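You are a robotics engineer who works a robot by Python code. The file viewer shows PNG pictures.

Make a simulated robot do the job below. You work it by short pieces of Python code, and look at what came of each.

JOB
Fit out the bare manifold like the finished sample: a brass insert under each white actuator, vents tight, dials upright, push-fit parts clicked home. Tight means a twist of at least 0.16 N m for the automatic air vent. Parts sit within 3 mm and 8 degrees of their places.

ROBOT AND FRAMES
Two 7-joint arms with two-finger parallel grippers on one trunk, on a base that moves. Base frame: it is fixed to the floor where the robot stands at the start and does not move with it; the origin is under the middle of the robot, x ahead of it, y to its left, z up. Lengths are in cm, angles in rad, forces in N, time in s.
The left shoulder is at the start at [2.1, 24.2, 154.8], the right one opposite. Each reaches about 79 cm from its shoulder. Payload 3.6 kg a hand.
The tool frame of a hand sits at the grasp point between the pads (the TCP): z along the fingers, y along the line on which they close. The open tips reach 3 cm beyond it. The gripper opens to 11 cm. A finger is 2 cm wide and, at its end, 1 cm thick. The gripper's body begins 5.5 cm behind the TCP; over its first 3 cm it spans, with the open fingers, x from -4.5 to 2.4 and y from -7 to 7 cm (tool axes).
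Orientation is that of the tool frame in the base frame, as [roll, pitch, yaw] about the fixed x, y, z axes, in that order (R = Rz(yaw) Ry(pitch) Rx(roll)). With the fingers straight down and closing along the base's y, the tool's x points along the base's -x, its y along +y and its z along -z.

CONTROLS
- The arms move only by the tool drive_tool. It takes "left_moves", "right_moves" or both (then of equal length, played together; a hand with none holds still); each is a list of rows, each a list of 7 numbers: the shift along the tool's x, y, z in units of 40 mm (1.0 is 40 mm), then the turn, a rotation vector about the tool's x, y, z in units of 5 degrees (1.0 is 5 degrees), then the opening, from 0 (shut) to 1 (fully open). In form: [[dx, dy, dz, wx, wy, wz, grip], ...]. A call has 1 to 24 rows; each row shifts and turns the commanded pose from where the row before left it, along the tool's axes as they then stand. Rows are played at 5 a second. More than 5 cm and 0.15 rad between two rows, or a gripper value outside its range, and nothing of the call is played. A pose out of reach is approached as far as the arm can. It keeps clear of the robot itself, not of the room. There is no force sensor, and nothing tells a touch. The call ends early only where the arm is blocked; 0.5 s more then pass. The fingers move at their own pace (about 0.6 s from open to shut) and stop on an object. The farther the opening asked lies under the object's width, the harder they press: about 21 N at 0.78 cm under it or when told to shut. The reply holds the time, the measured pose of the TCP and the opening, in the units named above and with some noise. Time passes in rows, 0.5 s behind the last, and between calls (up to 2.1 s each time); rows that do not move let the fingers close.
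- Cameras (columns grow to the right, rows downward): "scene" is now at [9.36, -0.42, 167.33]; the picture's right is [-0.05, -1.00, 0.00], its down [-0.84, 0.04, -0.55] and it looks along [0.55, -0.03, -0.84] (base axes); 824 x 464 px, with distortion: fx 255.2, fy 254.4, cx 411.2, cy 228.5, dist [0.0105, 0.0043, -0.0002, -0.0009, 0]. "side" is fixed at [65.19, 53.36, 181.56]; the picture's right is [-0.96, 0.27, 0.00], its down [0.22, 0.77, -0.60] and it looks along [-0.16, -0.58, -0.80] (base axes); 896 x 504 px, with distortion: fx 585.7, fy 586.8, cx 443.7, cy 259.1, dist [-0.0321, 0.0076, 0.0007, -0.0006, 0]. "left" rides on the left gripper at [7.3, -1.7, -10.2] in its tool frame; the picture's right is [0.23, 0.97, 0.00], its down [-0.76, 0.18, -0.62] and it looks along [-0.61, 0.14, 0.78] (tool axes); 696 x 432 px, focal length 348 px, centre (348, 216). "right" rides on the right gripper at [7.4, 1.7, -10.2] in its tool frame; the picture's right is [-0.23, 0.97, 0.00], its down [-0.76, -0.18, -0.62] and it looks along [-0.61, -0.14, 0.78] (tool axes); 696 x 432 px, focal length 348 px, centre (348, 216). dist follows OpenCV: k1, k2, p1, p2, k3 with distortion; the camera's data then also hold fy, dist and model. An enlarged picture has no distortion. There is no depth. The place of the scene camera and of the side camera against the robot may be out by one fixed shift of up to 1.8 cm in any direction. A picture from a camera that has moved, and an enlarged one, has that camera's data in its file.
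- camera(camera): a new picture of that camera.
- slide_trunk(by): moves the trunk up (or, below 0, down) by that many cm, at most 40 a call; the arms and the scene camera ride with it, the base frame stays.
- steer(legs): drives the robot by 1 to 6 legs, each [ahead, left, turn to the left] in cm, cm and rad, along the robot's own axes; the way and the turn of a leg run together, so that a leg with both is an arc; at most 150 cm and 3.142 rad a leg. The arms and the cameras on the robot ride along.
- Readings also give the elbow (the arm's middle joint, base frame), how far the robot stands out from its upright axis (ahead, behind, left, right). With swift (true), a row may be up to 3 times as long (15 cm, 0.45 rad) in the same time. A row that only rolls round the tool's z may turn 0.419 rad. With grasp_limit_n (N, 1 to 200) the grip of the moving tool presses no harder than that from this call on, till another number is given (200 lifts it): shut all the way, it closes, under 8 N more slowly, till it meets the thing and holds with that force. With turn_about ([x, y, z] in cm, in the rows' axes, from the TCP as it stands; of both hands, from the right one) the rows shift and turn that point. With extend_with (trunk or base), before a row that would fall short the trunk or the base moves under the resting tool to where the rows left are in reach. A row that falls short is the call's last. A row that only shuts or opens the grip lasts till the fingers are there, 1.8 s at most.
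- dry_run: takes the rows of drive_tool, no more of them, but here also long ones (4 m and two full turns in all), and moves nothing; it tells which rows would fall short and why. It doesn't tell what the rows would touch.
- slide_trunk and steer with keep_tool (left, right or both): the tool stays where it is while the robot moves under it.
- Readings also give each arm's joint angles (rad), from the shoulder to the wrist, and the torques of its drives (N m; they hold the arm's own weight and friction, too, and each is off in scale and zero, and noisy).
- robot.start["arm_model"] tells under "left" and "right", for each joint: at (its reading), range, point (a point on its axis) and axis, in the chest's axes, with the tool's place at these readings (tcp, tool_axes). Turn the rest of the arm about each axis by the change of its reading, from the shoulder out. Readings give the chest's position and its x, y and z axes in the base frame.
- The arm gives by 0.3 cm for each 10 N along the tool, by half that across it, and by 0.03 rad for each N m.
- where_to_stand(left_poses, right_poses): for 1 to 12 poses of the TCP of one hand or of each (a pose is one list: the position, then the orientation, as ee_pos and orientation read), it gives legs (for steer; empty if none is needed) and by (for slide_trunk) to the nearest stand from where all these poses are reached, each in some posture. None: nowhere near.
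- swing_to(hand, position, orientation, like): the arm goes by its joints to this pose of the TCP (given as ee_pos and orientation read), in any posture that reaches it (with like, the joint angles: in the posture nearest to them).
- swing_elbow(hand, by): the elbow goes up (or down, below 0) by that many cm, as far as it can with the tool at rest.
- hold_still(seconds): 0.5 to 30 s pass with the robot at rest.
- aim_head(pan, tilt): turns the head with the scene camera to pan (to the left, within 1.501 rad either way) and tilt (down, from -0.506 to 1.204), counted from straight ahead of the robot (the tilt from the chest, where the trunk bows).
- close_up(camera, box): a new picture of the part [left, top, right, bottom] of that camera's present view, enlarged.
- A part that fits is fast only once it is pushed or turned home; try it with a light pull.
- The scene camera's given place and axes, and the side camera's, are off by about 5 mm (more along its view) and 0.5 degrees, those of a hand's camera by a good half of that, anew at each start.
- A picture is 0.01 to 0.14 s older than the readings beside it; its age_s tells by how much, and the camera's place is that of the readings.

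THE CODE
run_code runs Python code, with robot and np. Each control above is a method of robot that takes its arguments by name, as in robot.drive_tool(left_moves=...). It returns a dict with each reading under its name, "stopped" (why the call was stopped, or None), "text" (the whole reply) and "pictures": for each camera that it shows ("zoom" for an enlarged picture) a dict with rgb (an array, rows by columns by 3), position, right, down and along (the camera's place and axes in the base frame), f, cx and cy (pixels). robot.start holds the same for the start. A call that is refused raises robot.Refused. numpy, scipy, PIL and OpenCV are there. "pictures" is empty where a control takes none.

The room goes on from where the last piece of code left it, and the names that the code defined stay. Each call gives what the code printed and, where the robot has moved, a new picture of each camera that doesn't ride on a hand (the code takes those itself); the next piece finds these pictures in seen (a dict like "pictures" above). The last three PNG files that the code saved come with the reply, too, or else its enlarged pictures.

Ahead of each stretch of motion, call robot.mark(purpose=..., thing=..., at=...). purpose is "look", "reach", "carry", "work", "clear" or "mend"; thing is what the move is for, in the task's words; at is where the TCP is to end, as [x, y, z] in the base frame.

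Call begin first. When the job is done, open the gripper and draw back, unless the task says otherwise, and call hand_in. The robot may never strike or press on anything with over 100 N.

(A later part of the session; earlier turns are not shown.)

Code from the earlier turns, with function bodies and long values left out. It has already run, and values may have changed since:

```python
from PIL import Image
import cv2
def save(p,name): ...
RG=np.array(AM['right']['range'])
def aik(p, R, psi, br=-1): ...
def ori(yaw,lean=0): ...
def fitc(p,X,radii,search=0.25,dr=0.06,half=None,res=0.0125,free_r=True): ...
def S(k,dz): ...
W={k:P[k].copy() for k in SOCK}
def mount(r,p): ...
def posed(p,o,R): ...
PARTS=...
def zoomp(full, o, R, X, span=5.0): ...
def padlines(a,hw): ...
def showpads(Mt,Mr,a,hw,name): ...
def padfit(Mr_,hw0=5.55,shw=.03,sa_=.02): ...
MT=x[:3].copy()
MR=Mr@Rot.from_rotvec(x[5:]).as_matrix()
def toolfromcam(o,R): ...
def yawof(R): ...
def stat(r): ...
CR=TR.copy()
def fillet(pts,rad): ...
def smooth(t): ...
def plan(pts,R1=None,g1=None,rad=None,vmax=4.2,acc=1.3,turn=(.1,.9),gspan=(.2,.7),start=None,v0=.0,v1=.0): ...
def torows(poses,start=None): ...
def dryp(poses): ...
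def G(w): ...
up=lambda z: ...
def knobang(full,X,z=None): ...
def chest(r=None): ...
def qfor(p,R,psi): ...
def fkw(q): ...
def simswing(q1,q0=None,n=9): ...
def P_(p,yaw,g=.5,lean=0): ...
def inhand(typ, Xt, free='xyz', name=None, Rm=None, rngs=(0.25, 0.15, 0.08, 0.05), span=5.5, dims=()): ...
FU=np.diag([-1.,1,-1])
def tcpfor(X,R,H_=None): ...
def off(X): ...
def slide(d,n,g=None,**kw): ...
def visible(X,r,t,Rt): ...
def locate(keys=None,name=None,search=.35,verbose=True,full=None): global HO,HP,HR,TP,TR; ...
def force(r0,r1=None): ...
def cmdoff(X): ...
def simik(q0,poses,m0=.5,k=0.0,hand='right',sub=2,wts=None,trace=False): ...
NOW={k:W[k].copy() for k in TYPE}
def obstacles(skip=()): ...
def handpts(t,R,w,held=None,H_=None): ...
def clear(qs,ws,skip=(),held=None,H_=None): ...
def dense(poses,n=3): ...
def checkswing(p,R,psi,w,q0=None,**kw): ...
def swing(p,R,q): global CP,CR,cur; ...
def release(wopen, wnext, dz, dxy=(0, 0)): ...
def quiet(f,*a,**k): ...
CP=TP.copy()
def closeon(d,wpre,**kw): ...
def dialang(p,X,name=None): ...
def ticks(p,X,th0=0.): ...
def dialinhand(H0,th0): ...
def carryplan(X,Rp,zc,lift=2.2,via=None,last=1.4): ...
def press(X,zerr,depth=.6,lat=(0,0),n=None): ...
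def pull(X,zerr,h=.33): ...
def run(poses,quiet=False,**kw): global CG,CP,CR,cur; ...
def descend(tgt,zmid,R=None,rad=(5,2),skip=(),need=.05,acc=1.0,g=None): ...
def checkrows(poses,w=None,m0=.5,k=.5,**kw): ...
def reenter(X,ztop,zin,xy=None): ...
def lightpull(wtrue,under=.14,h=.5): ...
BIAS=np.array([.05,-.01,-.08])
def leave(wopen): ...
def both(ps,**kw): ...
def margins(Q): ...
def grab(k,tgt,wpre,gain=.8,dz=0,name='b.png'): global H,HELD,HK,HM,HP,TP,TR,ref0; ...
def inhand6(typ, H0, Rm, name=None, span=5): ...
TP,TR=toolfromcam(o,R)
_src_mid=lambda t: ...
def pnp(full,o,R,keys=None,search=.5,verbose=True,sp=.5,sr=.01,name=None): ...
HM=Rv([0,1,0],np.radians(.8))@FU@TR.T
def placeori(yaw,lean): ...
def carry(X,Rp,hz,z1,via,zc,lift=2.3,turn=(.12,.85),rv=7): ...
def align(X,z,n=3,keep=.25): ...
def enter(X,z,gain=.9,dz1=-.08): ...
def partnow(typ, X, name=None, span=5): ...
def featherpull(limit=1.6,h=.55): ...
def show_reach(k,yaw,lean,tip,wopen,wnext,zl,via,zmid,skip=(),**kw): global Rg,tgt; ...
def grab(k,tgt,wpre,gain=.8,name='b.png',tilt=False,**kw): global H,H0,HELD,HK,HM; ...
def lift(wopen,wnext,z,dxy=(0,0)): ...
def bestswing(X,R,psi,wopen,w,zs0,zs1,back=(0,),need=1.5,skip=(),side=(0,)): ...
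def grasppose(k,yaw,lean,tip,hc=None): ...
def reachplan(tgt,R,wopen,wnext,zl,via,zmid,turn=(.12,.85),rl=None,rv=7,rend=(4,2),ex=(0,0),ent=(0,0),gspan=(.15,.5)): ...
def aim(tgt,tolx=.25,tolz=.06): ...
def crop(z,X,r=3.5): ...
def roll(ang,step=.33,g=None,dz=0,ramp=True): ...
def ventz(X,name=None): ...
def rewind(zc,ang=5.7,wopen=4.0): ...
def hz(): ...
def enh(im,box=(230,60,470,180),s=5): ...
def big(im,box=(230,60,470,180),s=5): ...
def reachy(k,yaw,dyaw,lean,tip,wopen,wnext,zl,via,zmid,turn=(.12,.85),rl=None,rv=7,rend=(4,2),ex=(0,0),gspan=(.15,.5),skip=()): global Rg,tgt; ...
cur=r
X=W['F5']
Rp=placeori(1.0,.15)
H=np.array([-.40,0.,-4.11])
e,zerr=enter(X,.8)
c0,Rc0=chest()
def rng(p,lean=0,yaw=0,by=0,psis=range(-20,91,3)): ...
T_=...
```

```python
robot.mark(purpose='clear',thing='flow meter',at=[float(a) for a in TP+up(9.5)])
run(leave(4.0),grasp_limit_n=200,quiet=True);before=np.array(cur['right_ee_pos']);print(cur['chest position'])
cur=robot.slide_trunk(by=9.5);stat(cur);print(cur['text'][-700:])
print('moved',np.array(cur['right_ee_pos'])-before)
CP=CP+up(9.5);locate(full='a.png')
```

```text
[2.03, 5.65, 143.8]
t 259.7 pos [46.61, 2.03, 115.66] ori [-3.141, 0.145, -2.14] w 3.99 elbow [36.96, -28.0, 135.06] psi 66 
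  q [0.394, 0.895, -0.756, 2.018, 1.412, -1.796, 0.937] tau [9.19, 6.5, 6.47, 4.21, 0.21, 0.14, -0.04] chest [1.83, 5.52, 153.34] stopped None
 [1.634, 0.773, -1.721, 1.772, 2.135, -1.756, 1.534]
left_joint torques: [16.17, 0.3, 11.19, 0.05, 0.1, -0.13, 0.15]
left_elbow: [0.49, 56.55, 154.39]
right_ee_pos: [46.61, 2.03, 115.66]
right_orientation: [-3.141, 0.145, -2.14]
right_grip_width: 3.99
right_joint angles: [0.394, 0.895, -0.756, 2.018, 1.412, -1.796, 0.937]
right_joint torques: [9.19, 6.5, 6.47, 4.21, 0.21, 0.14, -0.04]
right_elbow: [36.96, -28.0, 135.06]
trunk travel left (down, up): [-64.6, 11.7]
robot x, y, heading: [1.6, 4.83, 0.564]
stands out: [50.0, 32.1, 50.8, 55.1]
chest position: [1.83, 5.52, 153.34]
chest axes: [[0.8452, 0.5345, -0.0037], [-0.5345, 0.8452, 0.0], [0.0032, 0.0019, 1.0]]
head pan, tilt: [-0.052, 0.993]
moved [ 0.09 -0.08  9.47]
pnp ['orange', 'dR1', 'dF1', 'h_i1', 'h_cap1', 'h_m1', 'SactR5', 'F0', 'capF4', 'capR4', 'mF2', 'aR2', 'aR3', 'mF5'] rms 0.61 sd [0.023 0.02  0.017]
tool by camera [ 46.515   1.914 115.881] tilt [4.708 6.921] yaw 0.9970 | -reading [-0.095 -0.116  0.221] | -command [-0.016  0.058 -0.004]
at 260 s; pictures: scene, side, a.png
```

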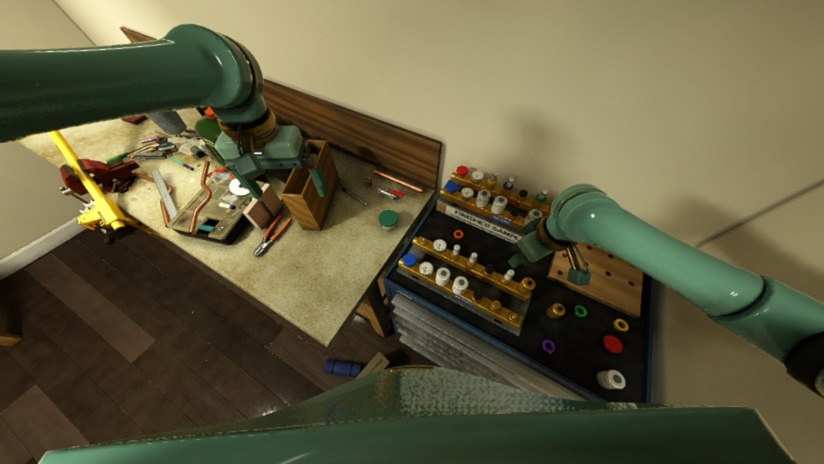

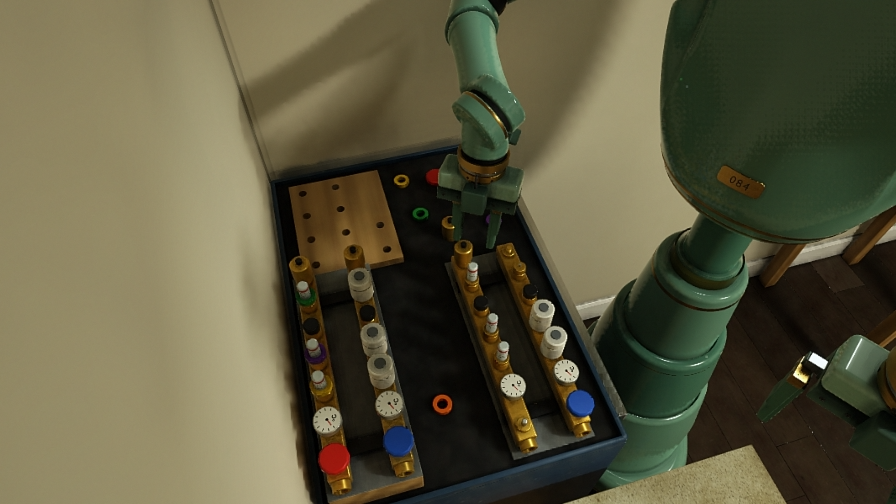

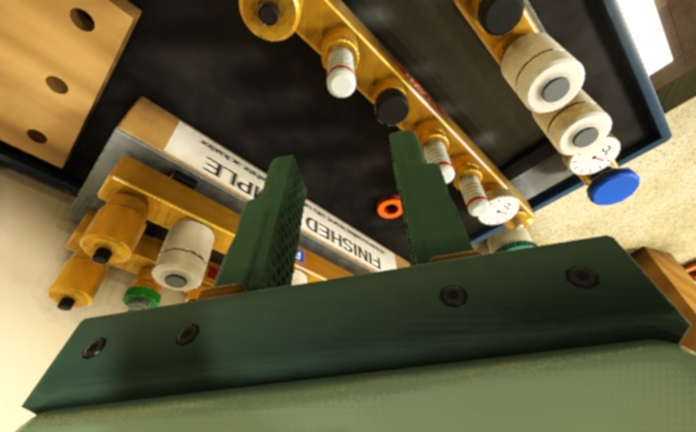

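```python
tgt,Rg=grasppose('green',1.0,0,.3)
for psi in(15,22,28):
    for z in(102,104,106):
        print(psi,z);checkswing(np.r_[tgt[:2]-BIAS[:2],z],Rg,psi,4.0,skip=[])
```

```text
15 102
  swing q [-0.04   0.195  0.515  1.538  0.825 -1.947 -0.314] margin 0.60 elbow [ 21.357 -19.725 123.141] lowest 102.0 highest 117.0 max tilt 19
  clearance [('SR6', (1.62, 23, 1)), ('wallR', (1.84, 0, 51)), ('green', (2.07, 40, 15)), ('ventB', (2.31, 40, 27)), ('tray', (2.63, 39, 1))]
15 104
  swing q [-0.045  0.199  0.522  1.609  0.884 -2.046 -0.253] margin 0.60 elbow [ 21.286 -19.93  123.168] lowest 104.0 highest 117.4 max tilt 18
  clearance [('wallR', (1.84, 0, 51)), ('SR6', (2.47, 24, 1)), ('ventB', (2.79, 39, 25)), ('green', (4.05, 40, 15)), ('tray', (4.18, 40, 1))]
15 106
  swing q [-0.046  0.205  0.528  1.674  0.951 -2.149 -0.186] margin 0.61 elbow [ 21.35  -20.132 123.218] lowest 106.0 highest 117.8 max tilt 18
  clearance [('wallR', (1.84, 0, 51)), ('ventB', (3.42, 40, 25)), ('SR6', (3.43, 25, 1)), ('SR5', (5.45, 20, 1)), ('tray', (5.88, 40, 1))]
22 102
  swing q [-0.078  0.268  0.433  1.538  0.896 -1.918 -0.243] margin 0.67 elbow [ 21.561 -21.939 123.671] lowest 102.0 highest 116.3 max tilt 16
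  clearance [('wallR', (1.84, 0, 51)), ('green', (2.07, 40, 15)), ('ventB', (2.27, 39, 27)), ('tray', (2.65, 39, 1)), ('SR6', (2.84, 23, 1))]
22 104
  swing q [-0.085  0.274  0.443  1.609  0.955 -2.014 -0.182] margin 0.68 elbow [ 21.481 -22.239 123.738] lowest 104.0 highest 116.5 max tilt 16
  clearance [('wallR', (1.84, 0, 51)), ('ventB', (2.63, 39, 25)), ('SR6', (3.41, 23, 1)), ('green', (4.05, 40, 15)), ('tray', (4.18, 40, 1))]
22 106
  swing q [-0.089  0.282  0.453  1.674  1.021 -2.113 -0.116] margin 0.68 elbow [ 21.532 -22.526 123.827] lowest 106.0 highest 116.9 max tilt 15
  clearance [('wallR', (1.84, 0, 51)), ('ventB', (3.42, 40, 25)), ('SR6', (4.11, 24, 1)), ('tray', (5.88, 40, 1)), ('SR5', (5.9, 20, 1))]
28 102
  swing q [-0.106  0.332  0.363  1.538  0.952 -1.885 -0.187] margin 0.73 elbow [ 21.887 -23.774 124.275] lowest 102.0 highest 115.9 max tilt 15
  clearance [('wallR', (1.84, 0, 51)), ('green', (2.07, 40, 15)), ('ventB', (2.15, 39, 27)), ('tray', (2.67, 39, 1)), ('mat', (2.92, 40, 32))]
28 104
  swing q [-0.116  0.341  0.377  1.609  1.01  -1.978 -0.127] margin 0.74 elbow [ 21.802 -24.152 124.387] lowest 104.0 highest 116.1 max tilt 14
  clearance [('wallR', (1.84, 0, 51)), ('ventB', (2.51, 39, 25)), ('green', (4.05, 40, 15)), ('tray', (4.18, 40, 1)), ('SR6', (4.53, 23, 1))]
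28 106
  swing q [-0.121  0.351  0.39   1.674  1.075 -2.072 -0.062] margin 0.75 elbow [ 21.842 -24.508 124.52 ] lowest 106.0 highest 116.3 max tilt 14
  clearance [('wallR', (1.84, 0, 51)), ('ventB', (3.42, 40, 25)), ('SR6', (5.04, 23, 1)), ('ventA', (5.75, 27, 32)), ('tray', (5.88, 40, 1))]
at 260 s; pictures: none, as the robot has not moved
```

```python
p=np.r_[tgt[:2]-BIAS[:2],103.0];q,c=checkswing(p,Rg,28,4.0)
robot.mark(purpose='reach',thing='green ring',at=[float(a) for a in tgt])
swing(p,Rg,q);locate(full='a.png',name='b.png');print('err',TP-tgt)
```

```text
swing q [-0.112  0.336  0.37   1.574  0.98  -1.931 -0.158] margin 0.74 elbow [ 21.829 -23.966 124.328] lowest 103.0 highest 116.0 max tilt 14
  clearance [('wallR', (1.84, 0, 51)), ('ventB', (2.48, 39, 25)), ('green', (3.06, 40, 15)), ('tray', (3.46, 40, 1)), ('mat', (3.92, 40, 32))]
t 261.8 pos [50.21, -18.55, 102.74] ori [3.14, 0.002, -2.143] w 3.99 elbow [21.85, -24.12, 124.39] psi 29 
  q [-0.117, 0.349, 0.356, 1.576, 0.991, -1.922, -0.143] tau [5.9, 7.86, 2.91, 5.85, 0.09, 0.11, -0.04] chest [1.8, 5.52, 153.31] stopped None
pnp ['green', 'h_dial2', 'h_cap2', 'h_m3', 'ventB'] rms 0.37 sd [0.021 0.033 0.03 ]
tool by camera [ 50.193 -18.708 103.044] tilt [0.284 0.065] yaw 0.9959 | -reading [-0.017 -0.158  0.304] | -command [-0.017  0.054  0.044]
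err [-0.067  0.064  3.644]
at 262 s; pictures: scene, side, b.png, a.png
```

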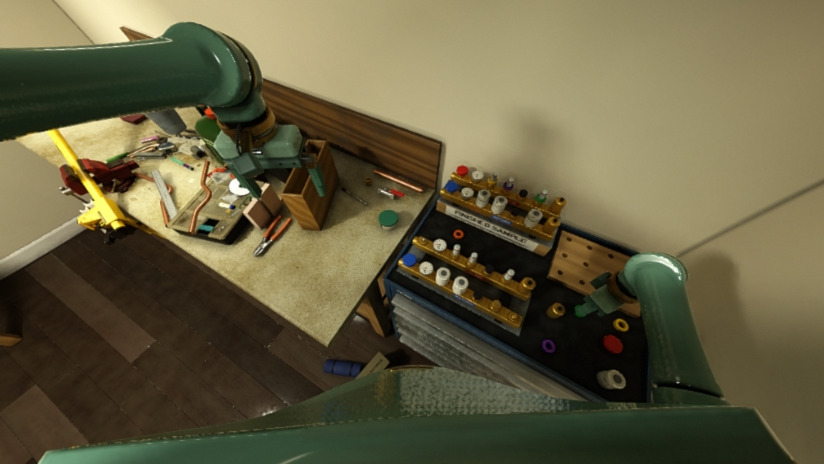

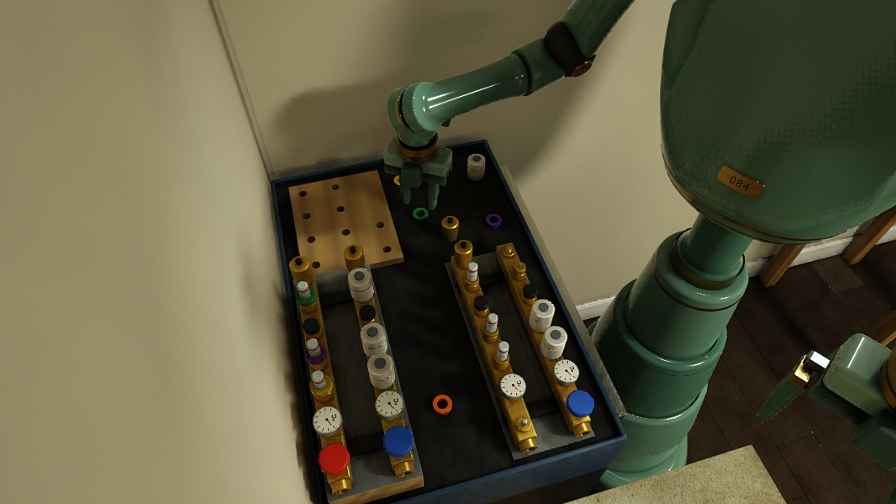

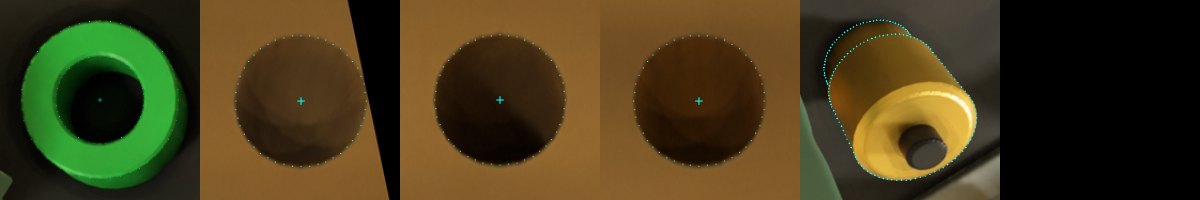

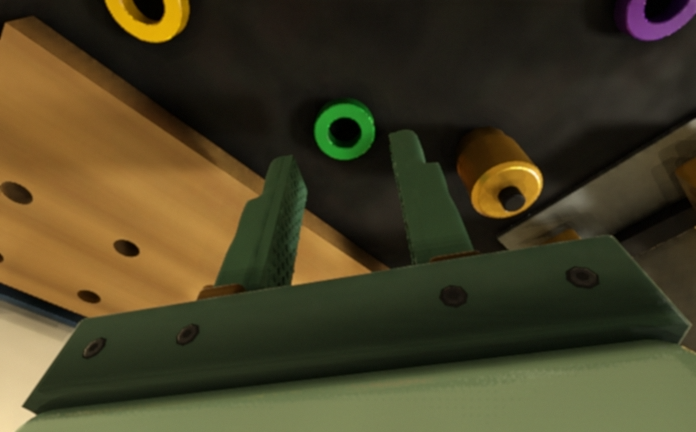

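```python
c=np.r_[CP[:2]+(tgt-TP)[:2]*.6,99.42]
ps=plan([c],None,None,rad=[1],acc=.8);print(len(ps));run(ps,quiet=True)
locate(full='a.png',name='b.png');print('err',TP-tgt,'tips above mat',TP[2]-3-96.1)
```

```text
5
pnp ['green', 'yellow', 'h_cap2', 'ventB'] rms 0.61 sd [0.018 0.028 0.018]
tool by camera [ 50.226 -18.723  99.528] tilt [ 0.241 -0.075] yaw 0.9965 | -reading [-0.034 -0.153  0.168] | -command [-0.024  0.078  0.108]
err [-0.034  0.049  0.128] tips above mat 0.42758366325151087
at 263 s; pictures: scene, side, b.png, a.png
```

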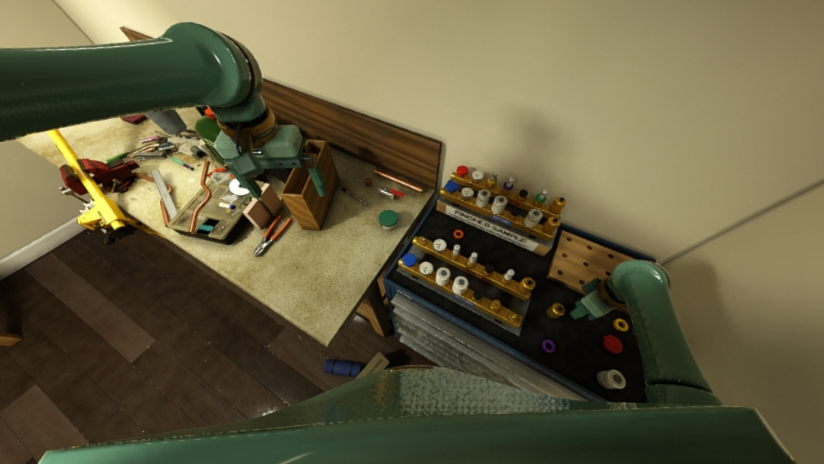

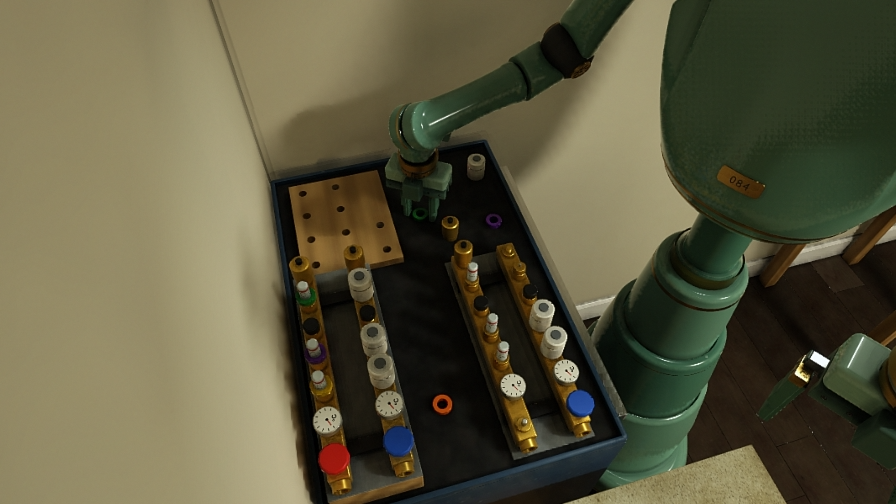

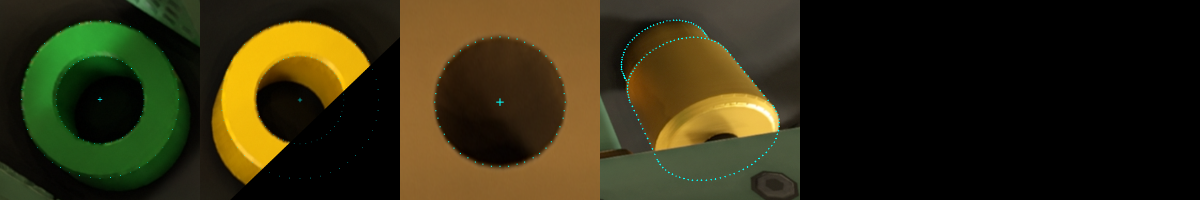

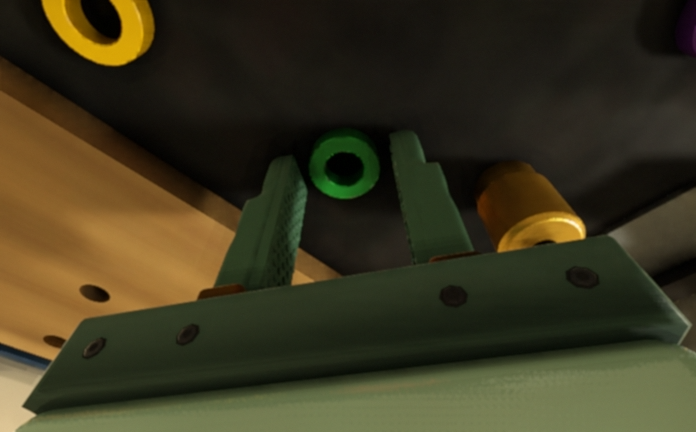

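```python
def ringinhand(H0,name=None):
    top=np.array(H0)+up(.89);z=zoomp(HP,FU@MT,FU@MR,top,5);q=posed(z,FU@MT,FU@MR)
    f=fitc(q,top,[.837,1.503],search=.3,half=2.1)
    if name: Image.fromarray(cv2.resize(f['ov'],(500,500))).save(name)
    print('ring top in hand',f['X'],f['r'],f['inl']);return f['X']-up(.89)
grab('green',np.r_[tgt[:2],96.1+3.17],3.7)
Hr=ringinhand(H,'c.png')
H6,R6_=inhand6('ring',H,HM,span=5)
```

```text
pnp ['yellow', 'h_cap2'] rms 0.25 sd [0.024 0.032 0.045]
tool by camera [ 50.213 -18.718  99.425] tilt [0.285 0.017] yaw 0.9968 | -reading [-0.157 -0.218  0.205] | -command [-0.064  0.123  0.211]
w 2.84 moved [-0.013  0.005 -0.103] asked [ 0.027 -0.04  -0.206] expected [-0.03  -0.056 -3.325] F [-0.016 -0.066 -4.375]
in hand (upright tool frame) [-0.051 -0.013 -3.325] [0.57] 
ring top in hand [-0.065 -0.01  -2.435] [0.836 1.503] 0.8385416666666666
in hand [-0.066 -0.004 -3.276] tilt deg [-1.262  0.159] sd [0.028 0.01  0.042 1.113 0.535] inl 0.99
at 264 s; pictures: scene, side, a.png, b.png, c.png
```

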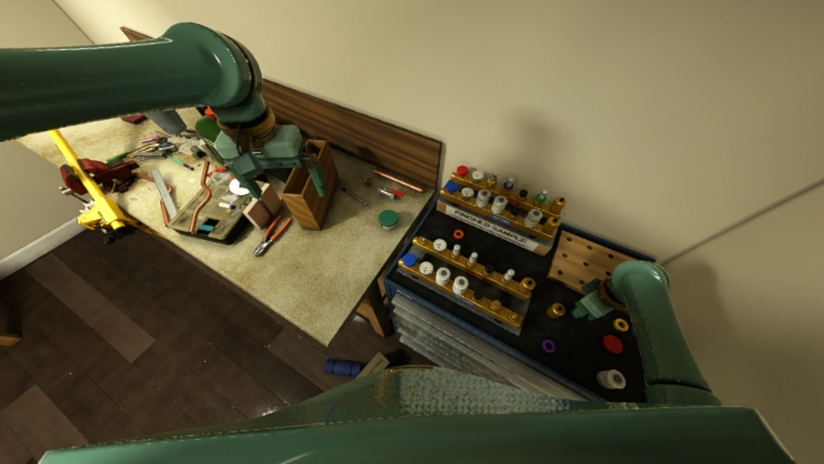

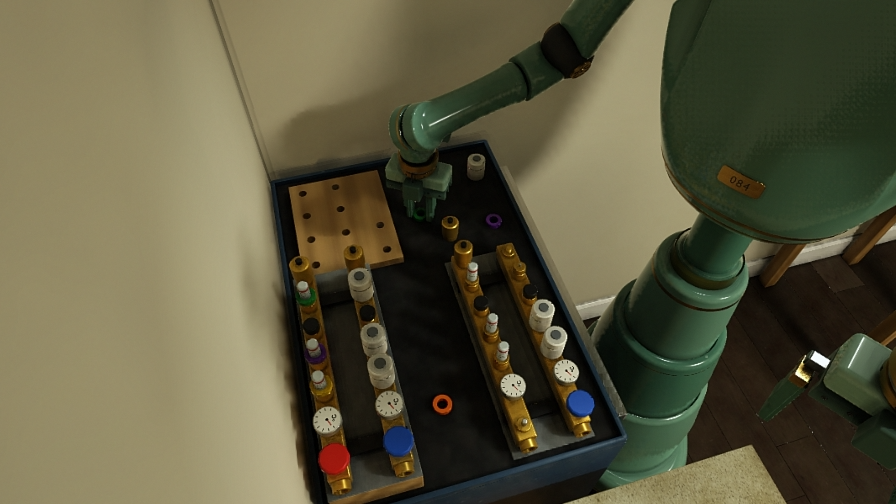

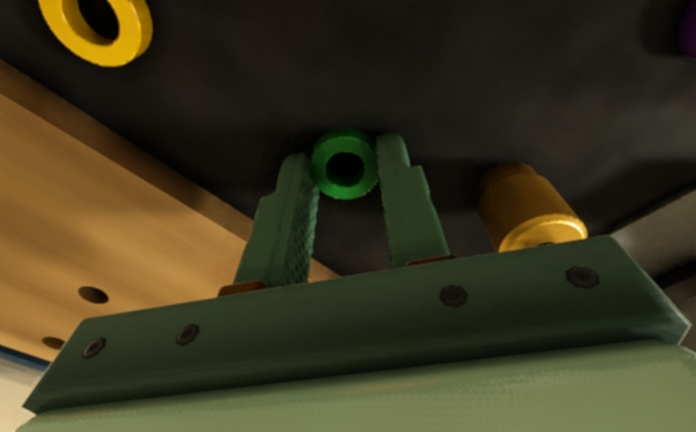

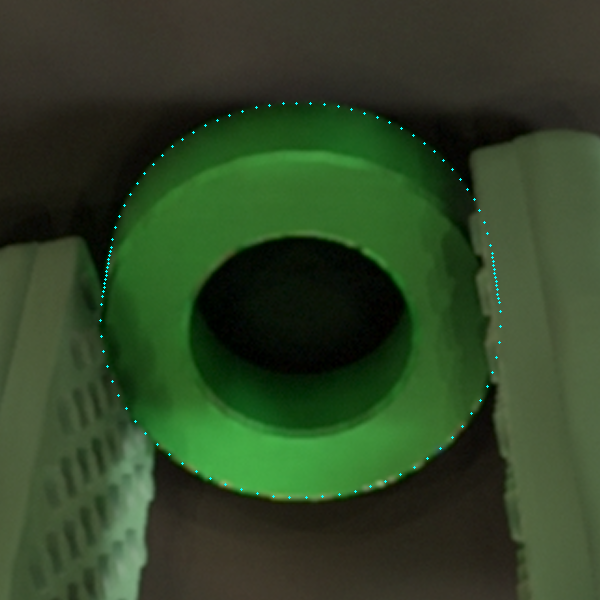

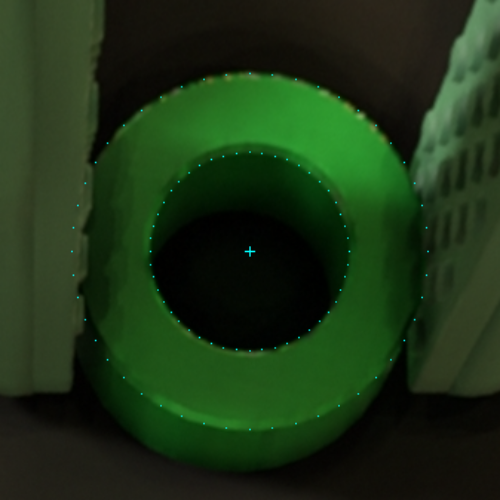

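```python
H=np.array([-.06,-.01,-3.325])
X=np.r_[W['F5'][:2],102.53];Rp=placeori(1.05,0)
ps=carry(X,Rp,4.1,108.5,[[49.5,-5,111.0]],111.0,rv=6,lift=2.5)
Q=checkrows(ps,w=2.9,m0=0,k=0,skip=['green'],held=(1.5,0),H_=H);dryp(ps)
print(np.c_[np.array([p[0] for p in ps]),Q[:,5]])
s=qfor(tcpfor(X,Rp),Rp,30);clear([s[0]],[3.8],skip=['green','m3'])
```

```text
psi [30, 28, 23, 15, 6, 3] q end [ 0.103  0.067  0.019  1.784  0.979 -2.404  0.422] elbow [ 22.424 -12.71  122.889] min elbow y -24.5 min margin 0.39
  clearance [('mat', (0.1, 0, 51)), ('m3', (0.74, 35, 51)), ('ventA', (1.85, 24, 54)), ('ventB', (2.71, 0, 27)), ('tray', (2.89, 1, 3))]
dry 12 every row is in reach
[[ 50.277 -18.841  99.81   -1.765]
 [ 50.277 -18.841 101.508  -1.845]
 [ 50.267 -18.667 104.297  -1.983]
 [ 50.212 -17.693 107.27   -2.145]
 [ 50.109 -15.852 108.927  -2.255]
 [ 49.952 -13.058 109.544  -2.315]
 [ 49.722  -9.358 110.203  -2.381]
 [ 49.217  -5.569 110.764  -2.436]
 [ 48.265  -1.991 111.094  -2.471]
 [ 47.241   0.564 111.069  -2.475]
 [ 46.656   2.003 110.584  -2.442]
 [ 46.595   2.153 110.035  -2.404]]
  clearance [('F5', (1.35, 0, 39)), ('ventA', (1.87, 0, 9)), ('cap2', (2.09, 0, 25)), ('F4', (2.39, 0, 25)), ('barF', (2.56, 0, 39))]
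at 264 s; pictures: scene, side
```

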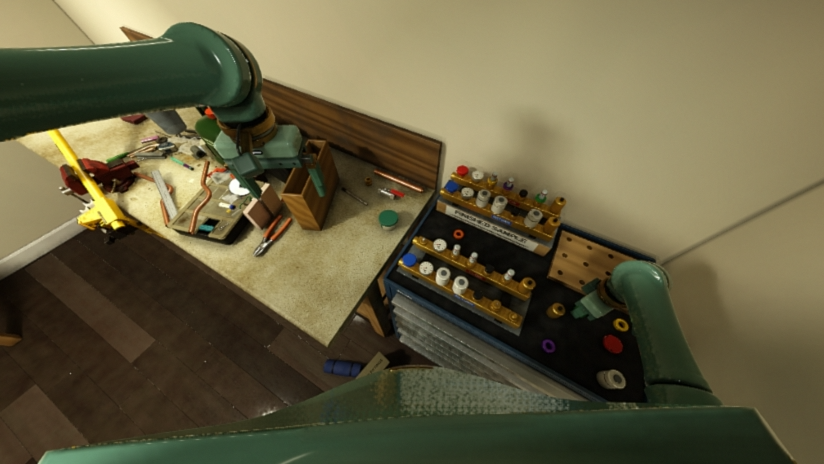

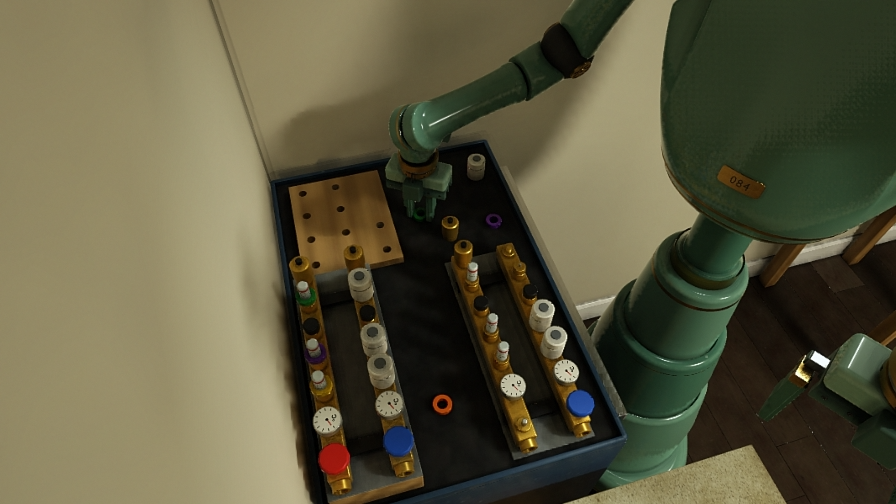

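```python
robot.mark(purpose='carry',thing='green ring',at=[float(a) for a in tcpfor(X,Rp)])
run(ps);locate(full='a.png',name='c.png');ref0=cur;print(off(X))
Hr=ringinhand(H);H6,R6_=inhand6('ring',H,HM,'b.png',span=5)
```

```text
t 266.7 pos [46.58, 2.41, 109.78] ori [-3.135, 0.002, -2.091] w 2.84 elbow [22.4, -12.48, 122.6] psi 4 
  q [0.101, 0.061, 0.019, 1.794, 0.984, -2.423, 0.435] tau [8.71, 1.41, 0.81, 6.37, 0.1, 0.12, -0.04] chest [1.86, 5.4, 153.19] stopped None
pnp ['h_i1', 'h_cap1', 'capR4', 'aR2', 'aR3', 'vF6', 'mF5'] rms 0.42 sd [0.027 0.028 0.019]
tool by camera [ 46.559   2.214 110.154] tilt [ 0.427 -0.105] yaw 1.0477 | -reading [-0.021 -0.196  0.374] | -command [-0.037  0.061  0.119]
[-0.079  0.063  4.299]
ring top in hand [-0.059 -0.011 -2.435] [0.845 1.5  ] 0.5208333333333334
in hand [-0.057 -0.006 -3.288] tilt deg [-0.972  0.079] sd [0.03  0.01  0.045 1.221 0.518] inl 0.94
at 267 s; pictures: scene, side, c.png, a.png, b.png
```

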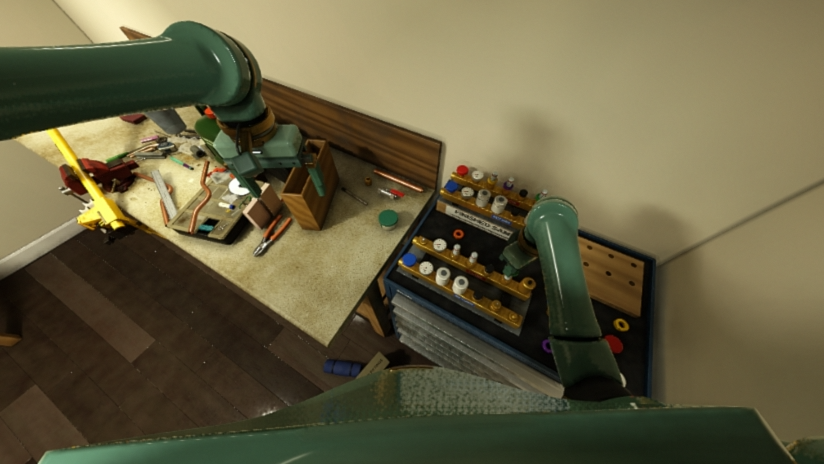

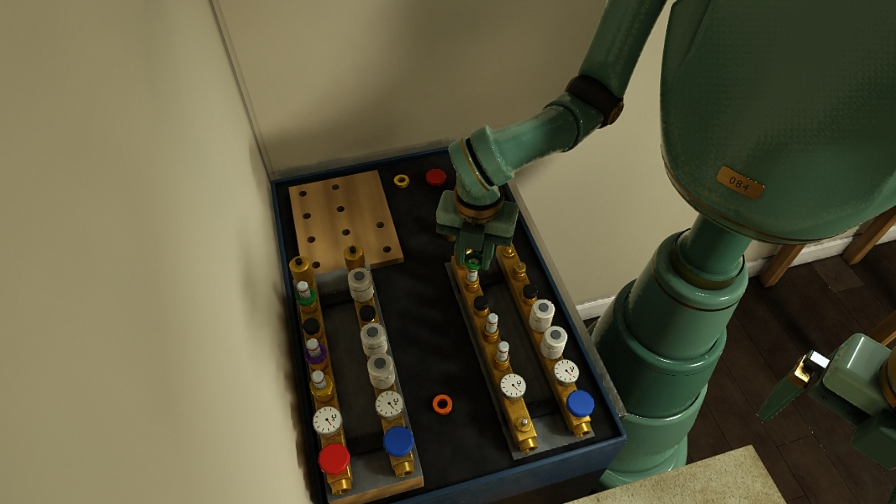

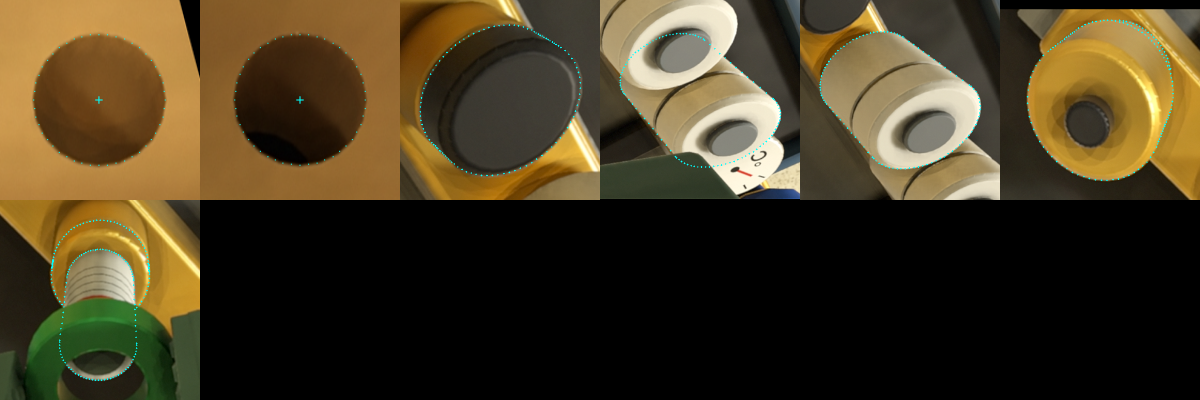

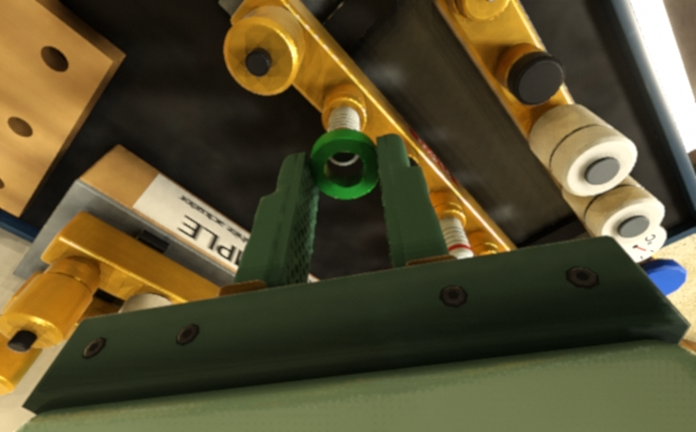

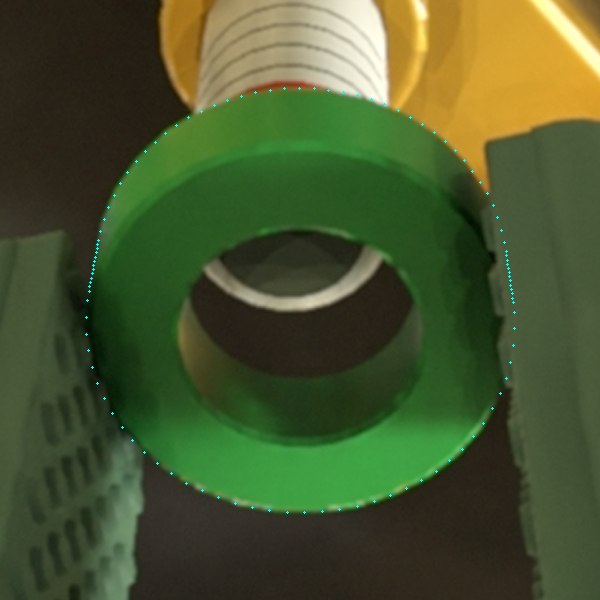

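```python
BIAS=np.array([-.02,.06,.08]);PARTS.pop('mF5')
align(X,3.75)
e,zerr=enter(X,2.7);save(HP,'a.png')
```

```text
tool by camera [ 46.641   2.103 109.599] tilt [ 0.361 -0.105] yaw 1.0478 | -reading [ 0.001 -0.167  0.239] | -command [-0.021  0.013  0.084]
ALIGN from [-0.079  0.063  4.299] to [-0.001 -0.047  3.744] cmd [ 0.016 -0.052  3.66 ] F [-0.59  -0.346  0.33 ]
tool by camera [ 46.705   2.166 108.492] tilt [ 0.365 -0.116] yaw 1.0479 | -reading [-0.065 -0.214  0.252] | -command [0.043 0.033 0.021]
ENTER from [-0.001 -0.047  3.744] to [0.065 0.014 2.637] cmd [ 0.016 -0.01   2.616] F [ 1.366  0.147 -1.896]
at 269 s; pictures: scene, side, a.png
```

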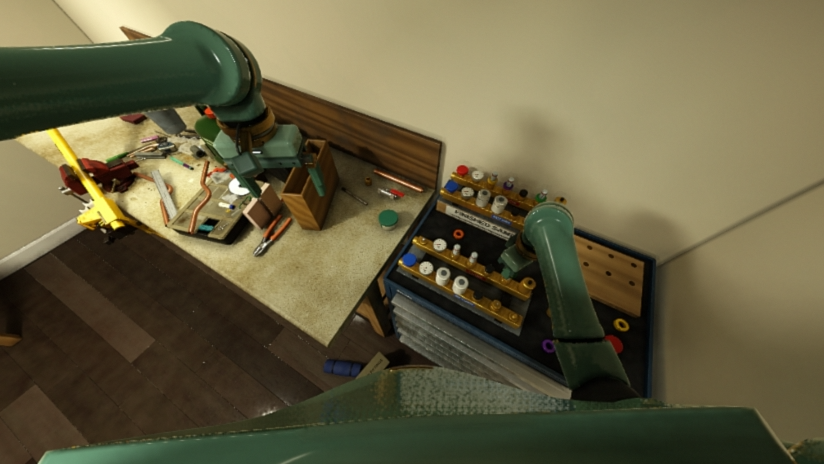

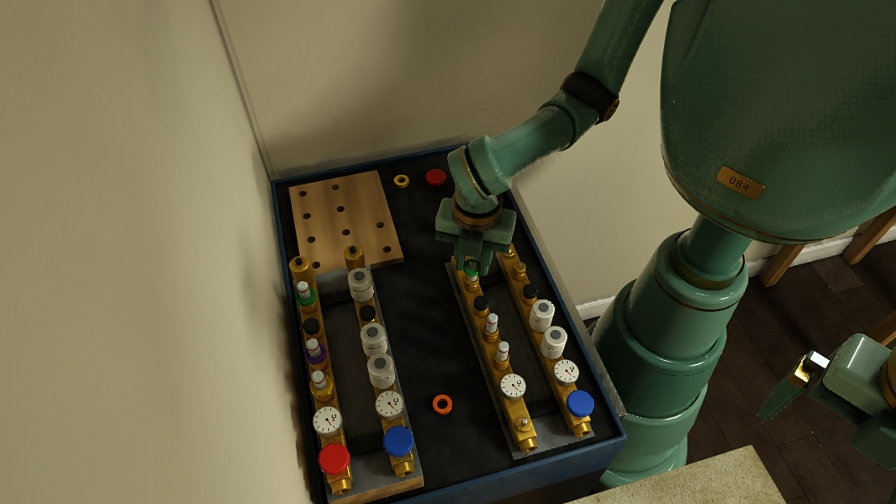

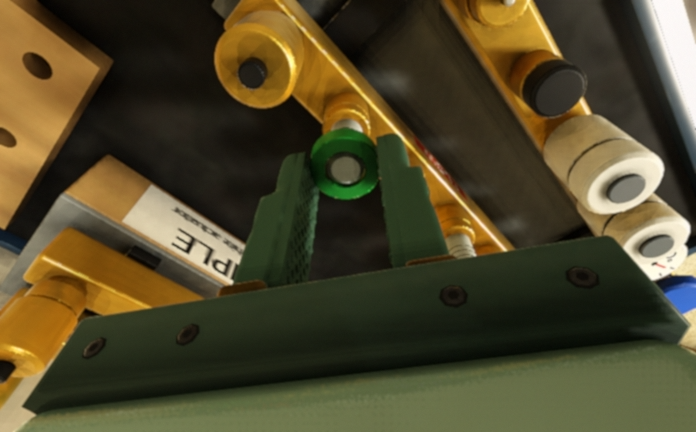

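```python
robot.mark(purpose='work',thing='green ring',at=[float(a) for a in tcpfor(X,Rp)])
press(X,zerr,depth=.75,lat=(-.03,-.02),n=9)
partnow('ring',X,'a.png',span=6)
featherpull(2.0,h=.4)
partnow('ring',X,'b.png',span=6)
```

```text
tool by camera [ 46.708   2.182 105.789] tilt [0.543 0.134] yaw 1.0486 | -reading [-0.012 -0.188  0.139] | -command [0.076 0.069 0.768]
PRESS off [ 0.078  0.045 -0.066] F [  3.504   0.581 -19.283] w 2.85
PART above seat 0.160 [0.45]
tool by camera [ 46.689   2.102 106.143] tilt [0.404 0.112] yaw 1.0497 | -reading [-0.111 -0.108  0.143] | -command [ 0.057 -0.011 -0.046]
FEATHER PULL hand rose 0.354 w 2.9 F [-0.39  -0.476  1.924]
PART above seat 0.392 [0.28]
at 273 s; pictures: scene, side, a.png, b.png
```

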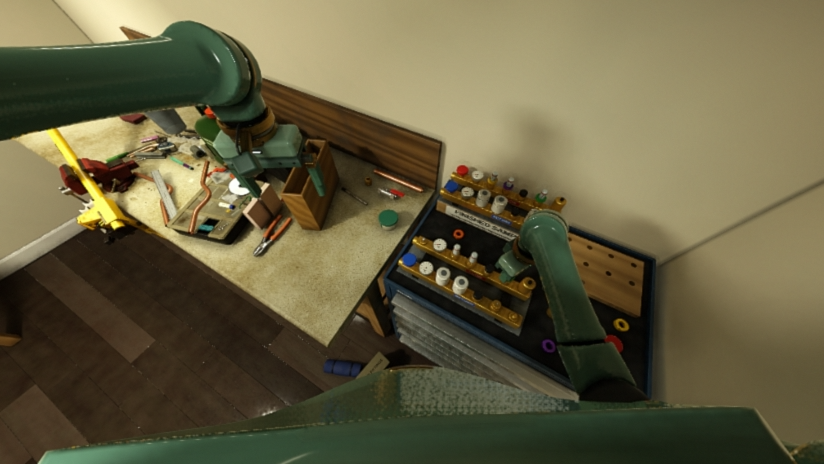

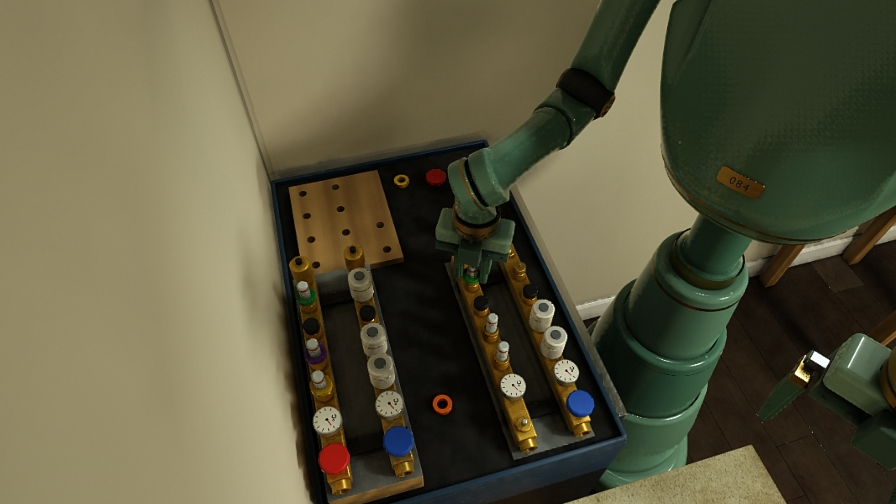

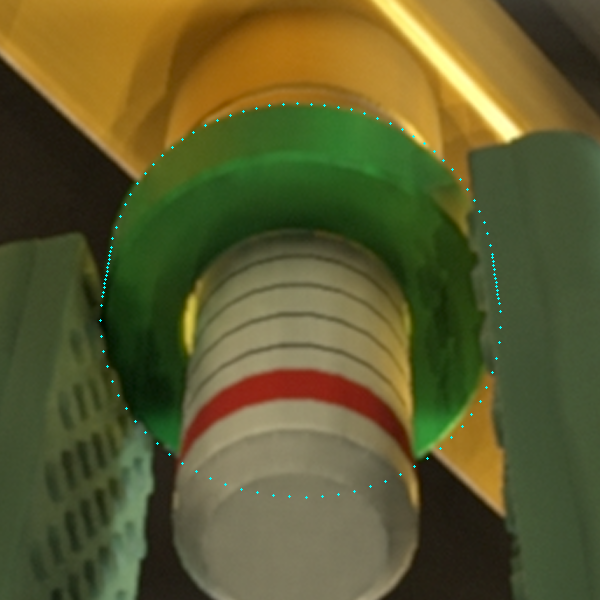

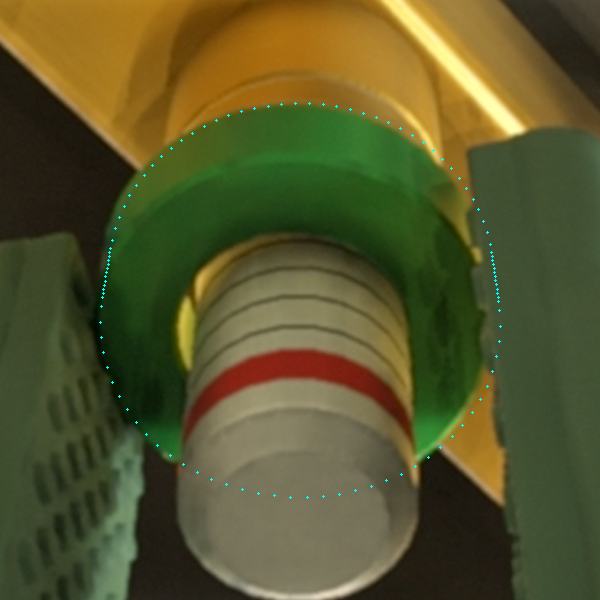

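```python
def featherpull(limit=1.6,h=.55,keep=.1):
    base=np.r_[CP[:2],TP[2]-keep];z0=TP[2]
    run([((CP+base)/2,CR,0.),(base,CR,0.)],quiet=True)
    run([(base,CR,0.),(base,CR,0.),(base+up(h*.5),CR,0.),(base+up(h+keep),CR,0.)][(0 if keep>.1 else 1):],quiet=True,grasp_limit_n=limit)
    locate(verbose=False);print('FEATHER PULL hand rose %.3f'%(TP[2]-z0),'w',cur['right_grip_width'],'F',force(ref0))
robot.mark(purpose='work',thing='green ring',at=[float(a) for a in tcpfor(X,Rp)])
d=3.7-off(X)[2]
run([(CP,CR,0.)]+slide([-.04,0,d],6),quiet=True,grasp_limit_n=200);locate(verbose=False)
H=ringinhand(H,'a.png');print(off(X),cmdoff(X));ref0=cur
```

```text
tool by camera [ 46.697   2.19  109.711] tilt [ 0.392 -0.048] yaw 1.0485 | -reading [-0.063 -0.16   0.231] | -command [0.105 0.077 0.11 ]
ring top in hand [-0.021 -0.017 -2.435] [0.846 1.503] 0.546875
[0.084 0.074 3.856] [-0.028  0.001  3.746]
at 275 s; pictures: scene, side, a.png
```

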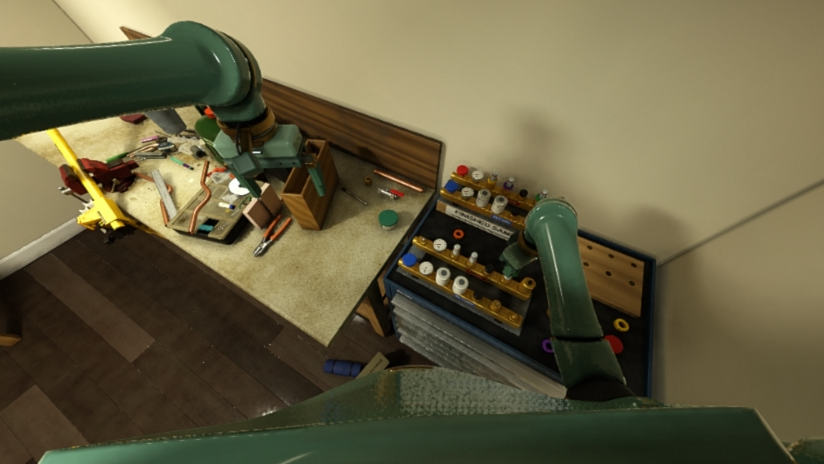

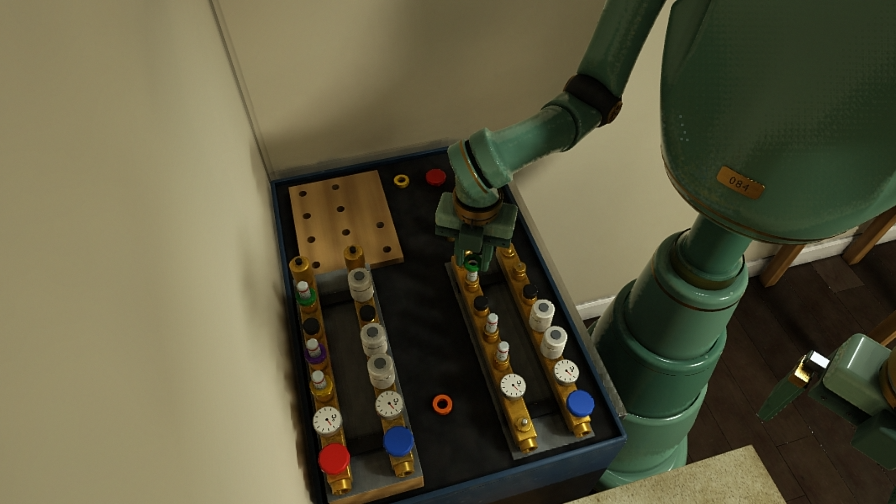

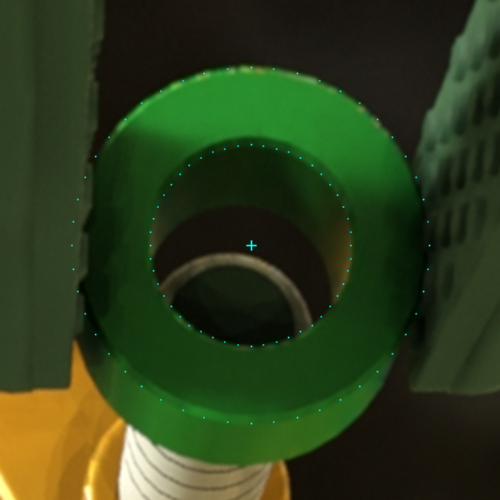

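```python
H=np.array([-.06,-.015,-3.255])
e,zerr=enter(X,.5,gain=.9)
press(X,zerr,depth=1.05,lat=tuple(-e[:2]*.8),n=5)
partnow('ring',X,'a.png',span=6)
featherpull(1.0,h=.35,keep=.2)
partnow('ring',X,'b.png',span=6)
```

```text
tool by camera [ 46.63    2.132 106.115] tilt [0.337 0.068] yaw 1.0506 | -reading [ 0.08  -0.088  0.305] | -command [ 0.094  0.056 -0.06 ]
ENTER from [0.062 0.04  3.926] to [-0.009 -0.011  0.33 ] cmd [-0.105 -0.069  0.39 ] F [ 0.278 -0.349  1.057]
tool by camera [ 46.638   2.13  105.329] tilt [0.535 0.27 ] yaw 1.0500 | -reading [-0.002 -0.14   0.139] | -command [0.095 0.045 0.703]
PRESS off [ 0.011 -0.002 -0.457] F [  2.314   0.161 -19.616] w 2.85
PART above seat 0.053 [0.43]
tool by camera [ 46.587   2.042 105.609] tilt [0.26  0.039] yaw 1.0489 | -reading [-0.053 -0.148  0.169] | -command [ 0.044 -0.043 -0.07 ]
FEATHER PULL hand rose 0.280 w 2.89 F [-2.187 -1.993  2.637]
PART above seat 0.340 [0.45]
at 280 s; pictures: scene, side, a.png, b.png
```

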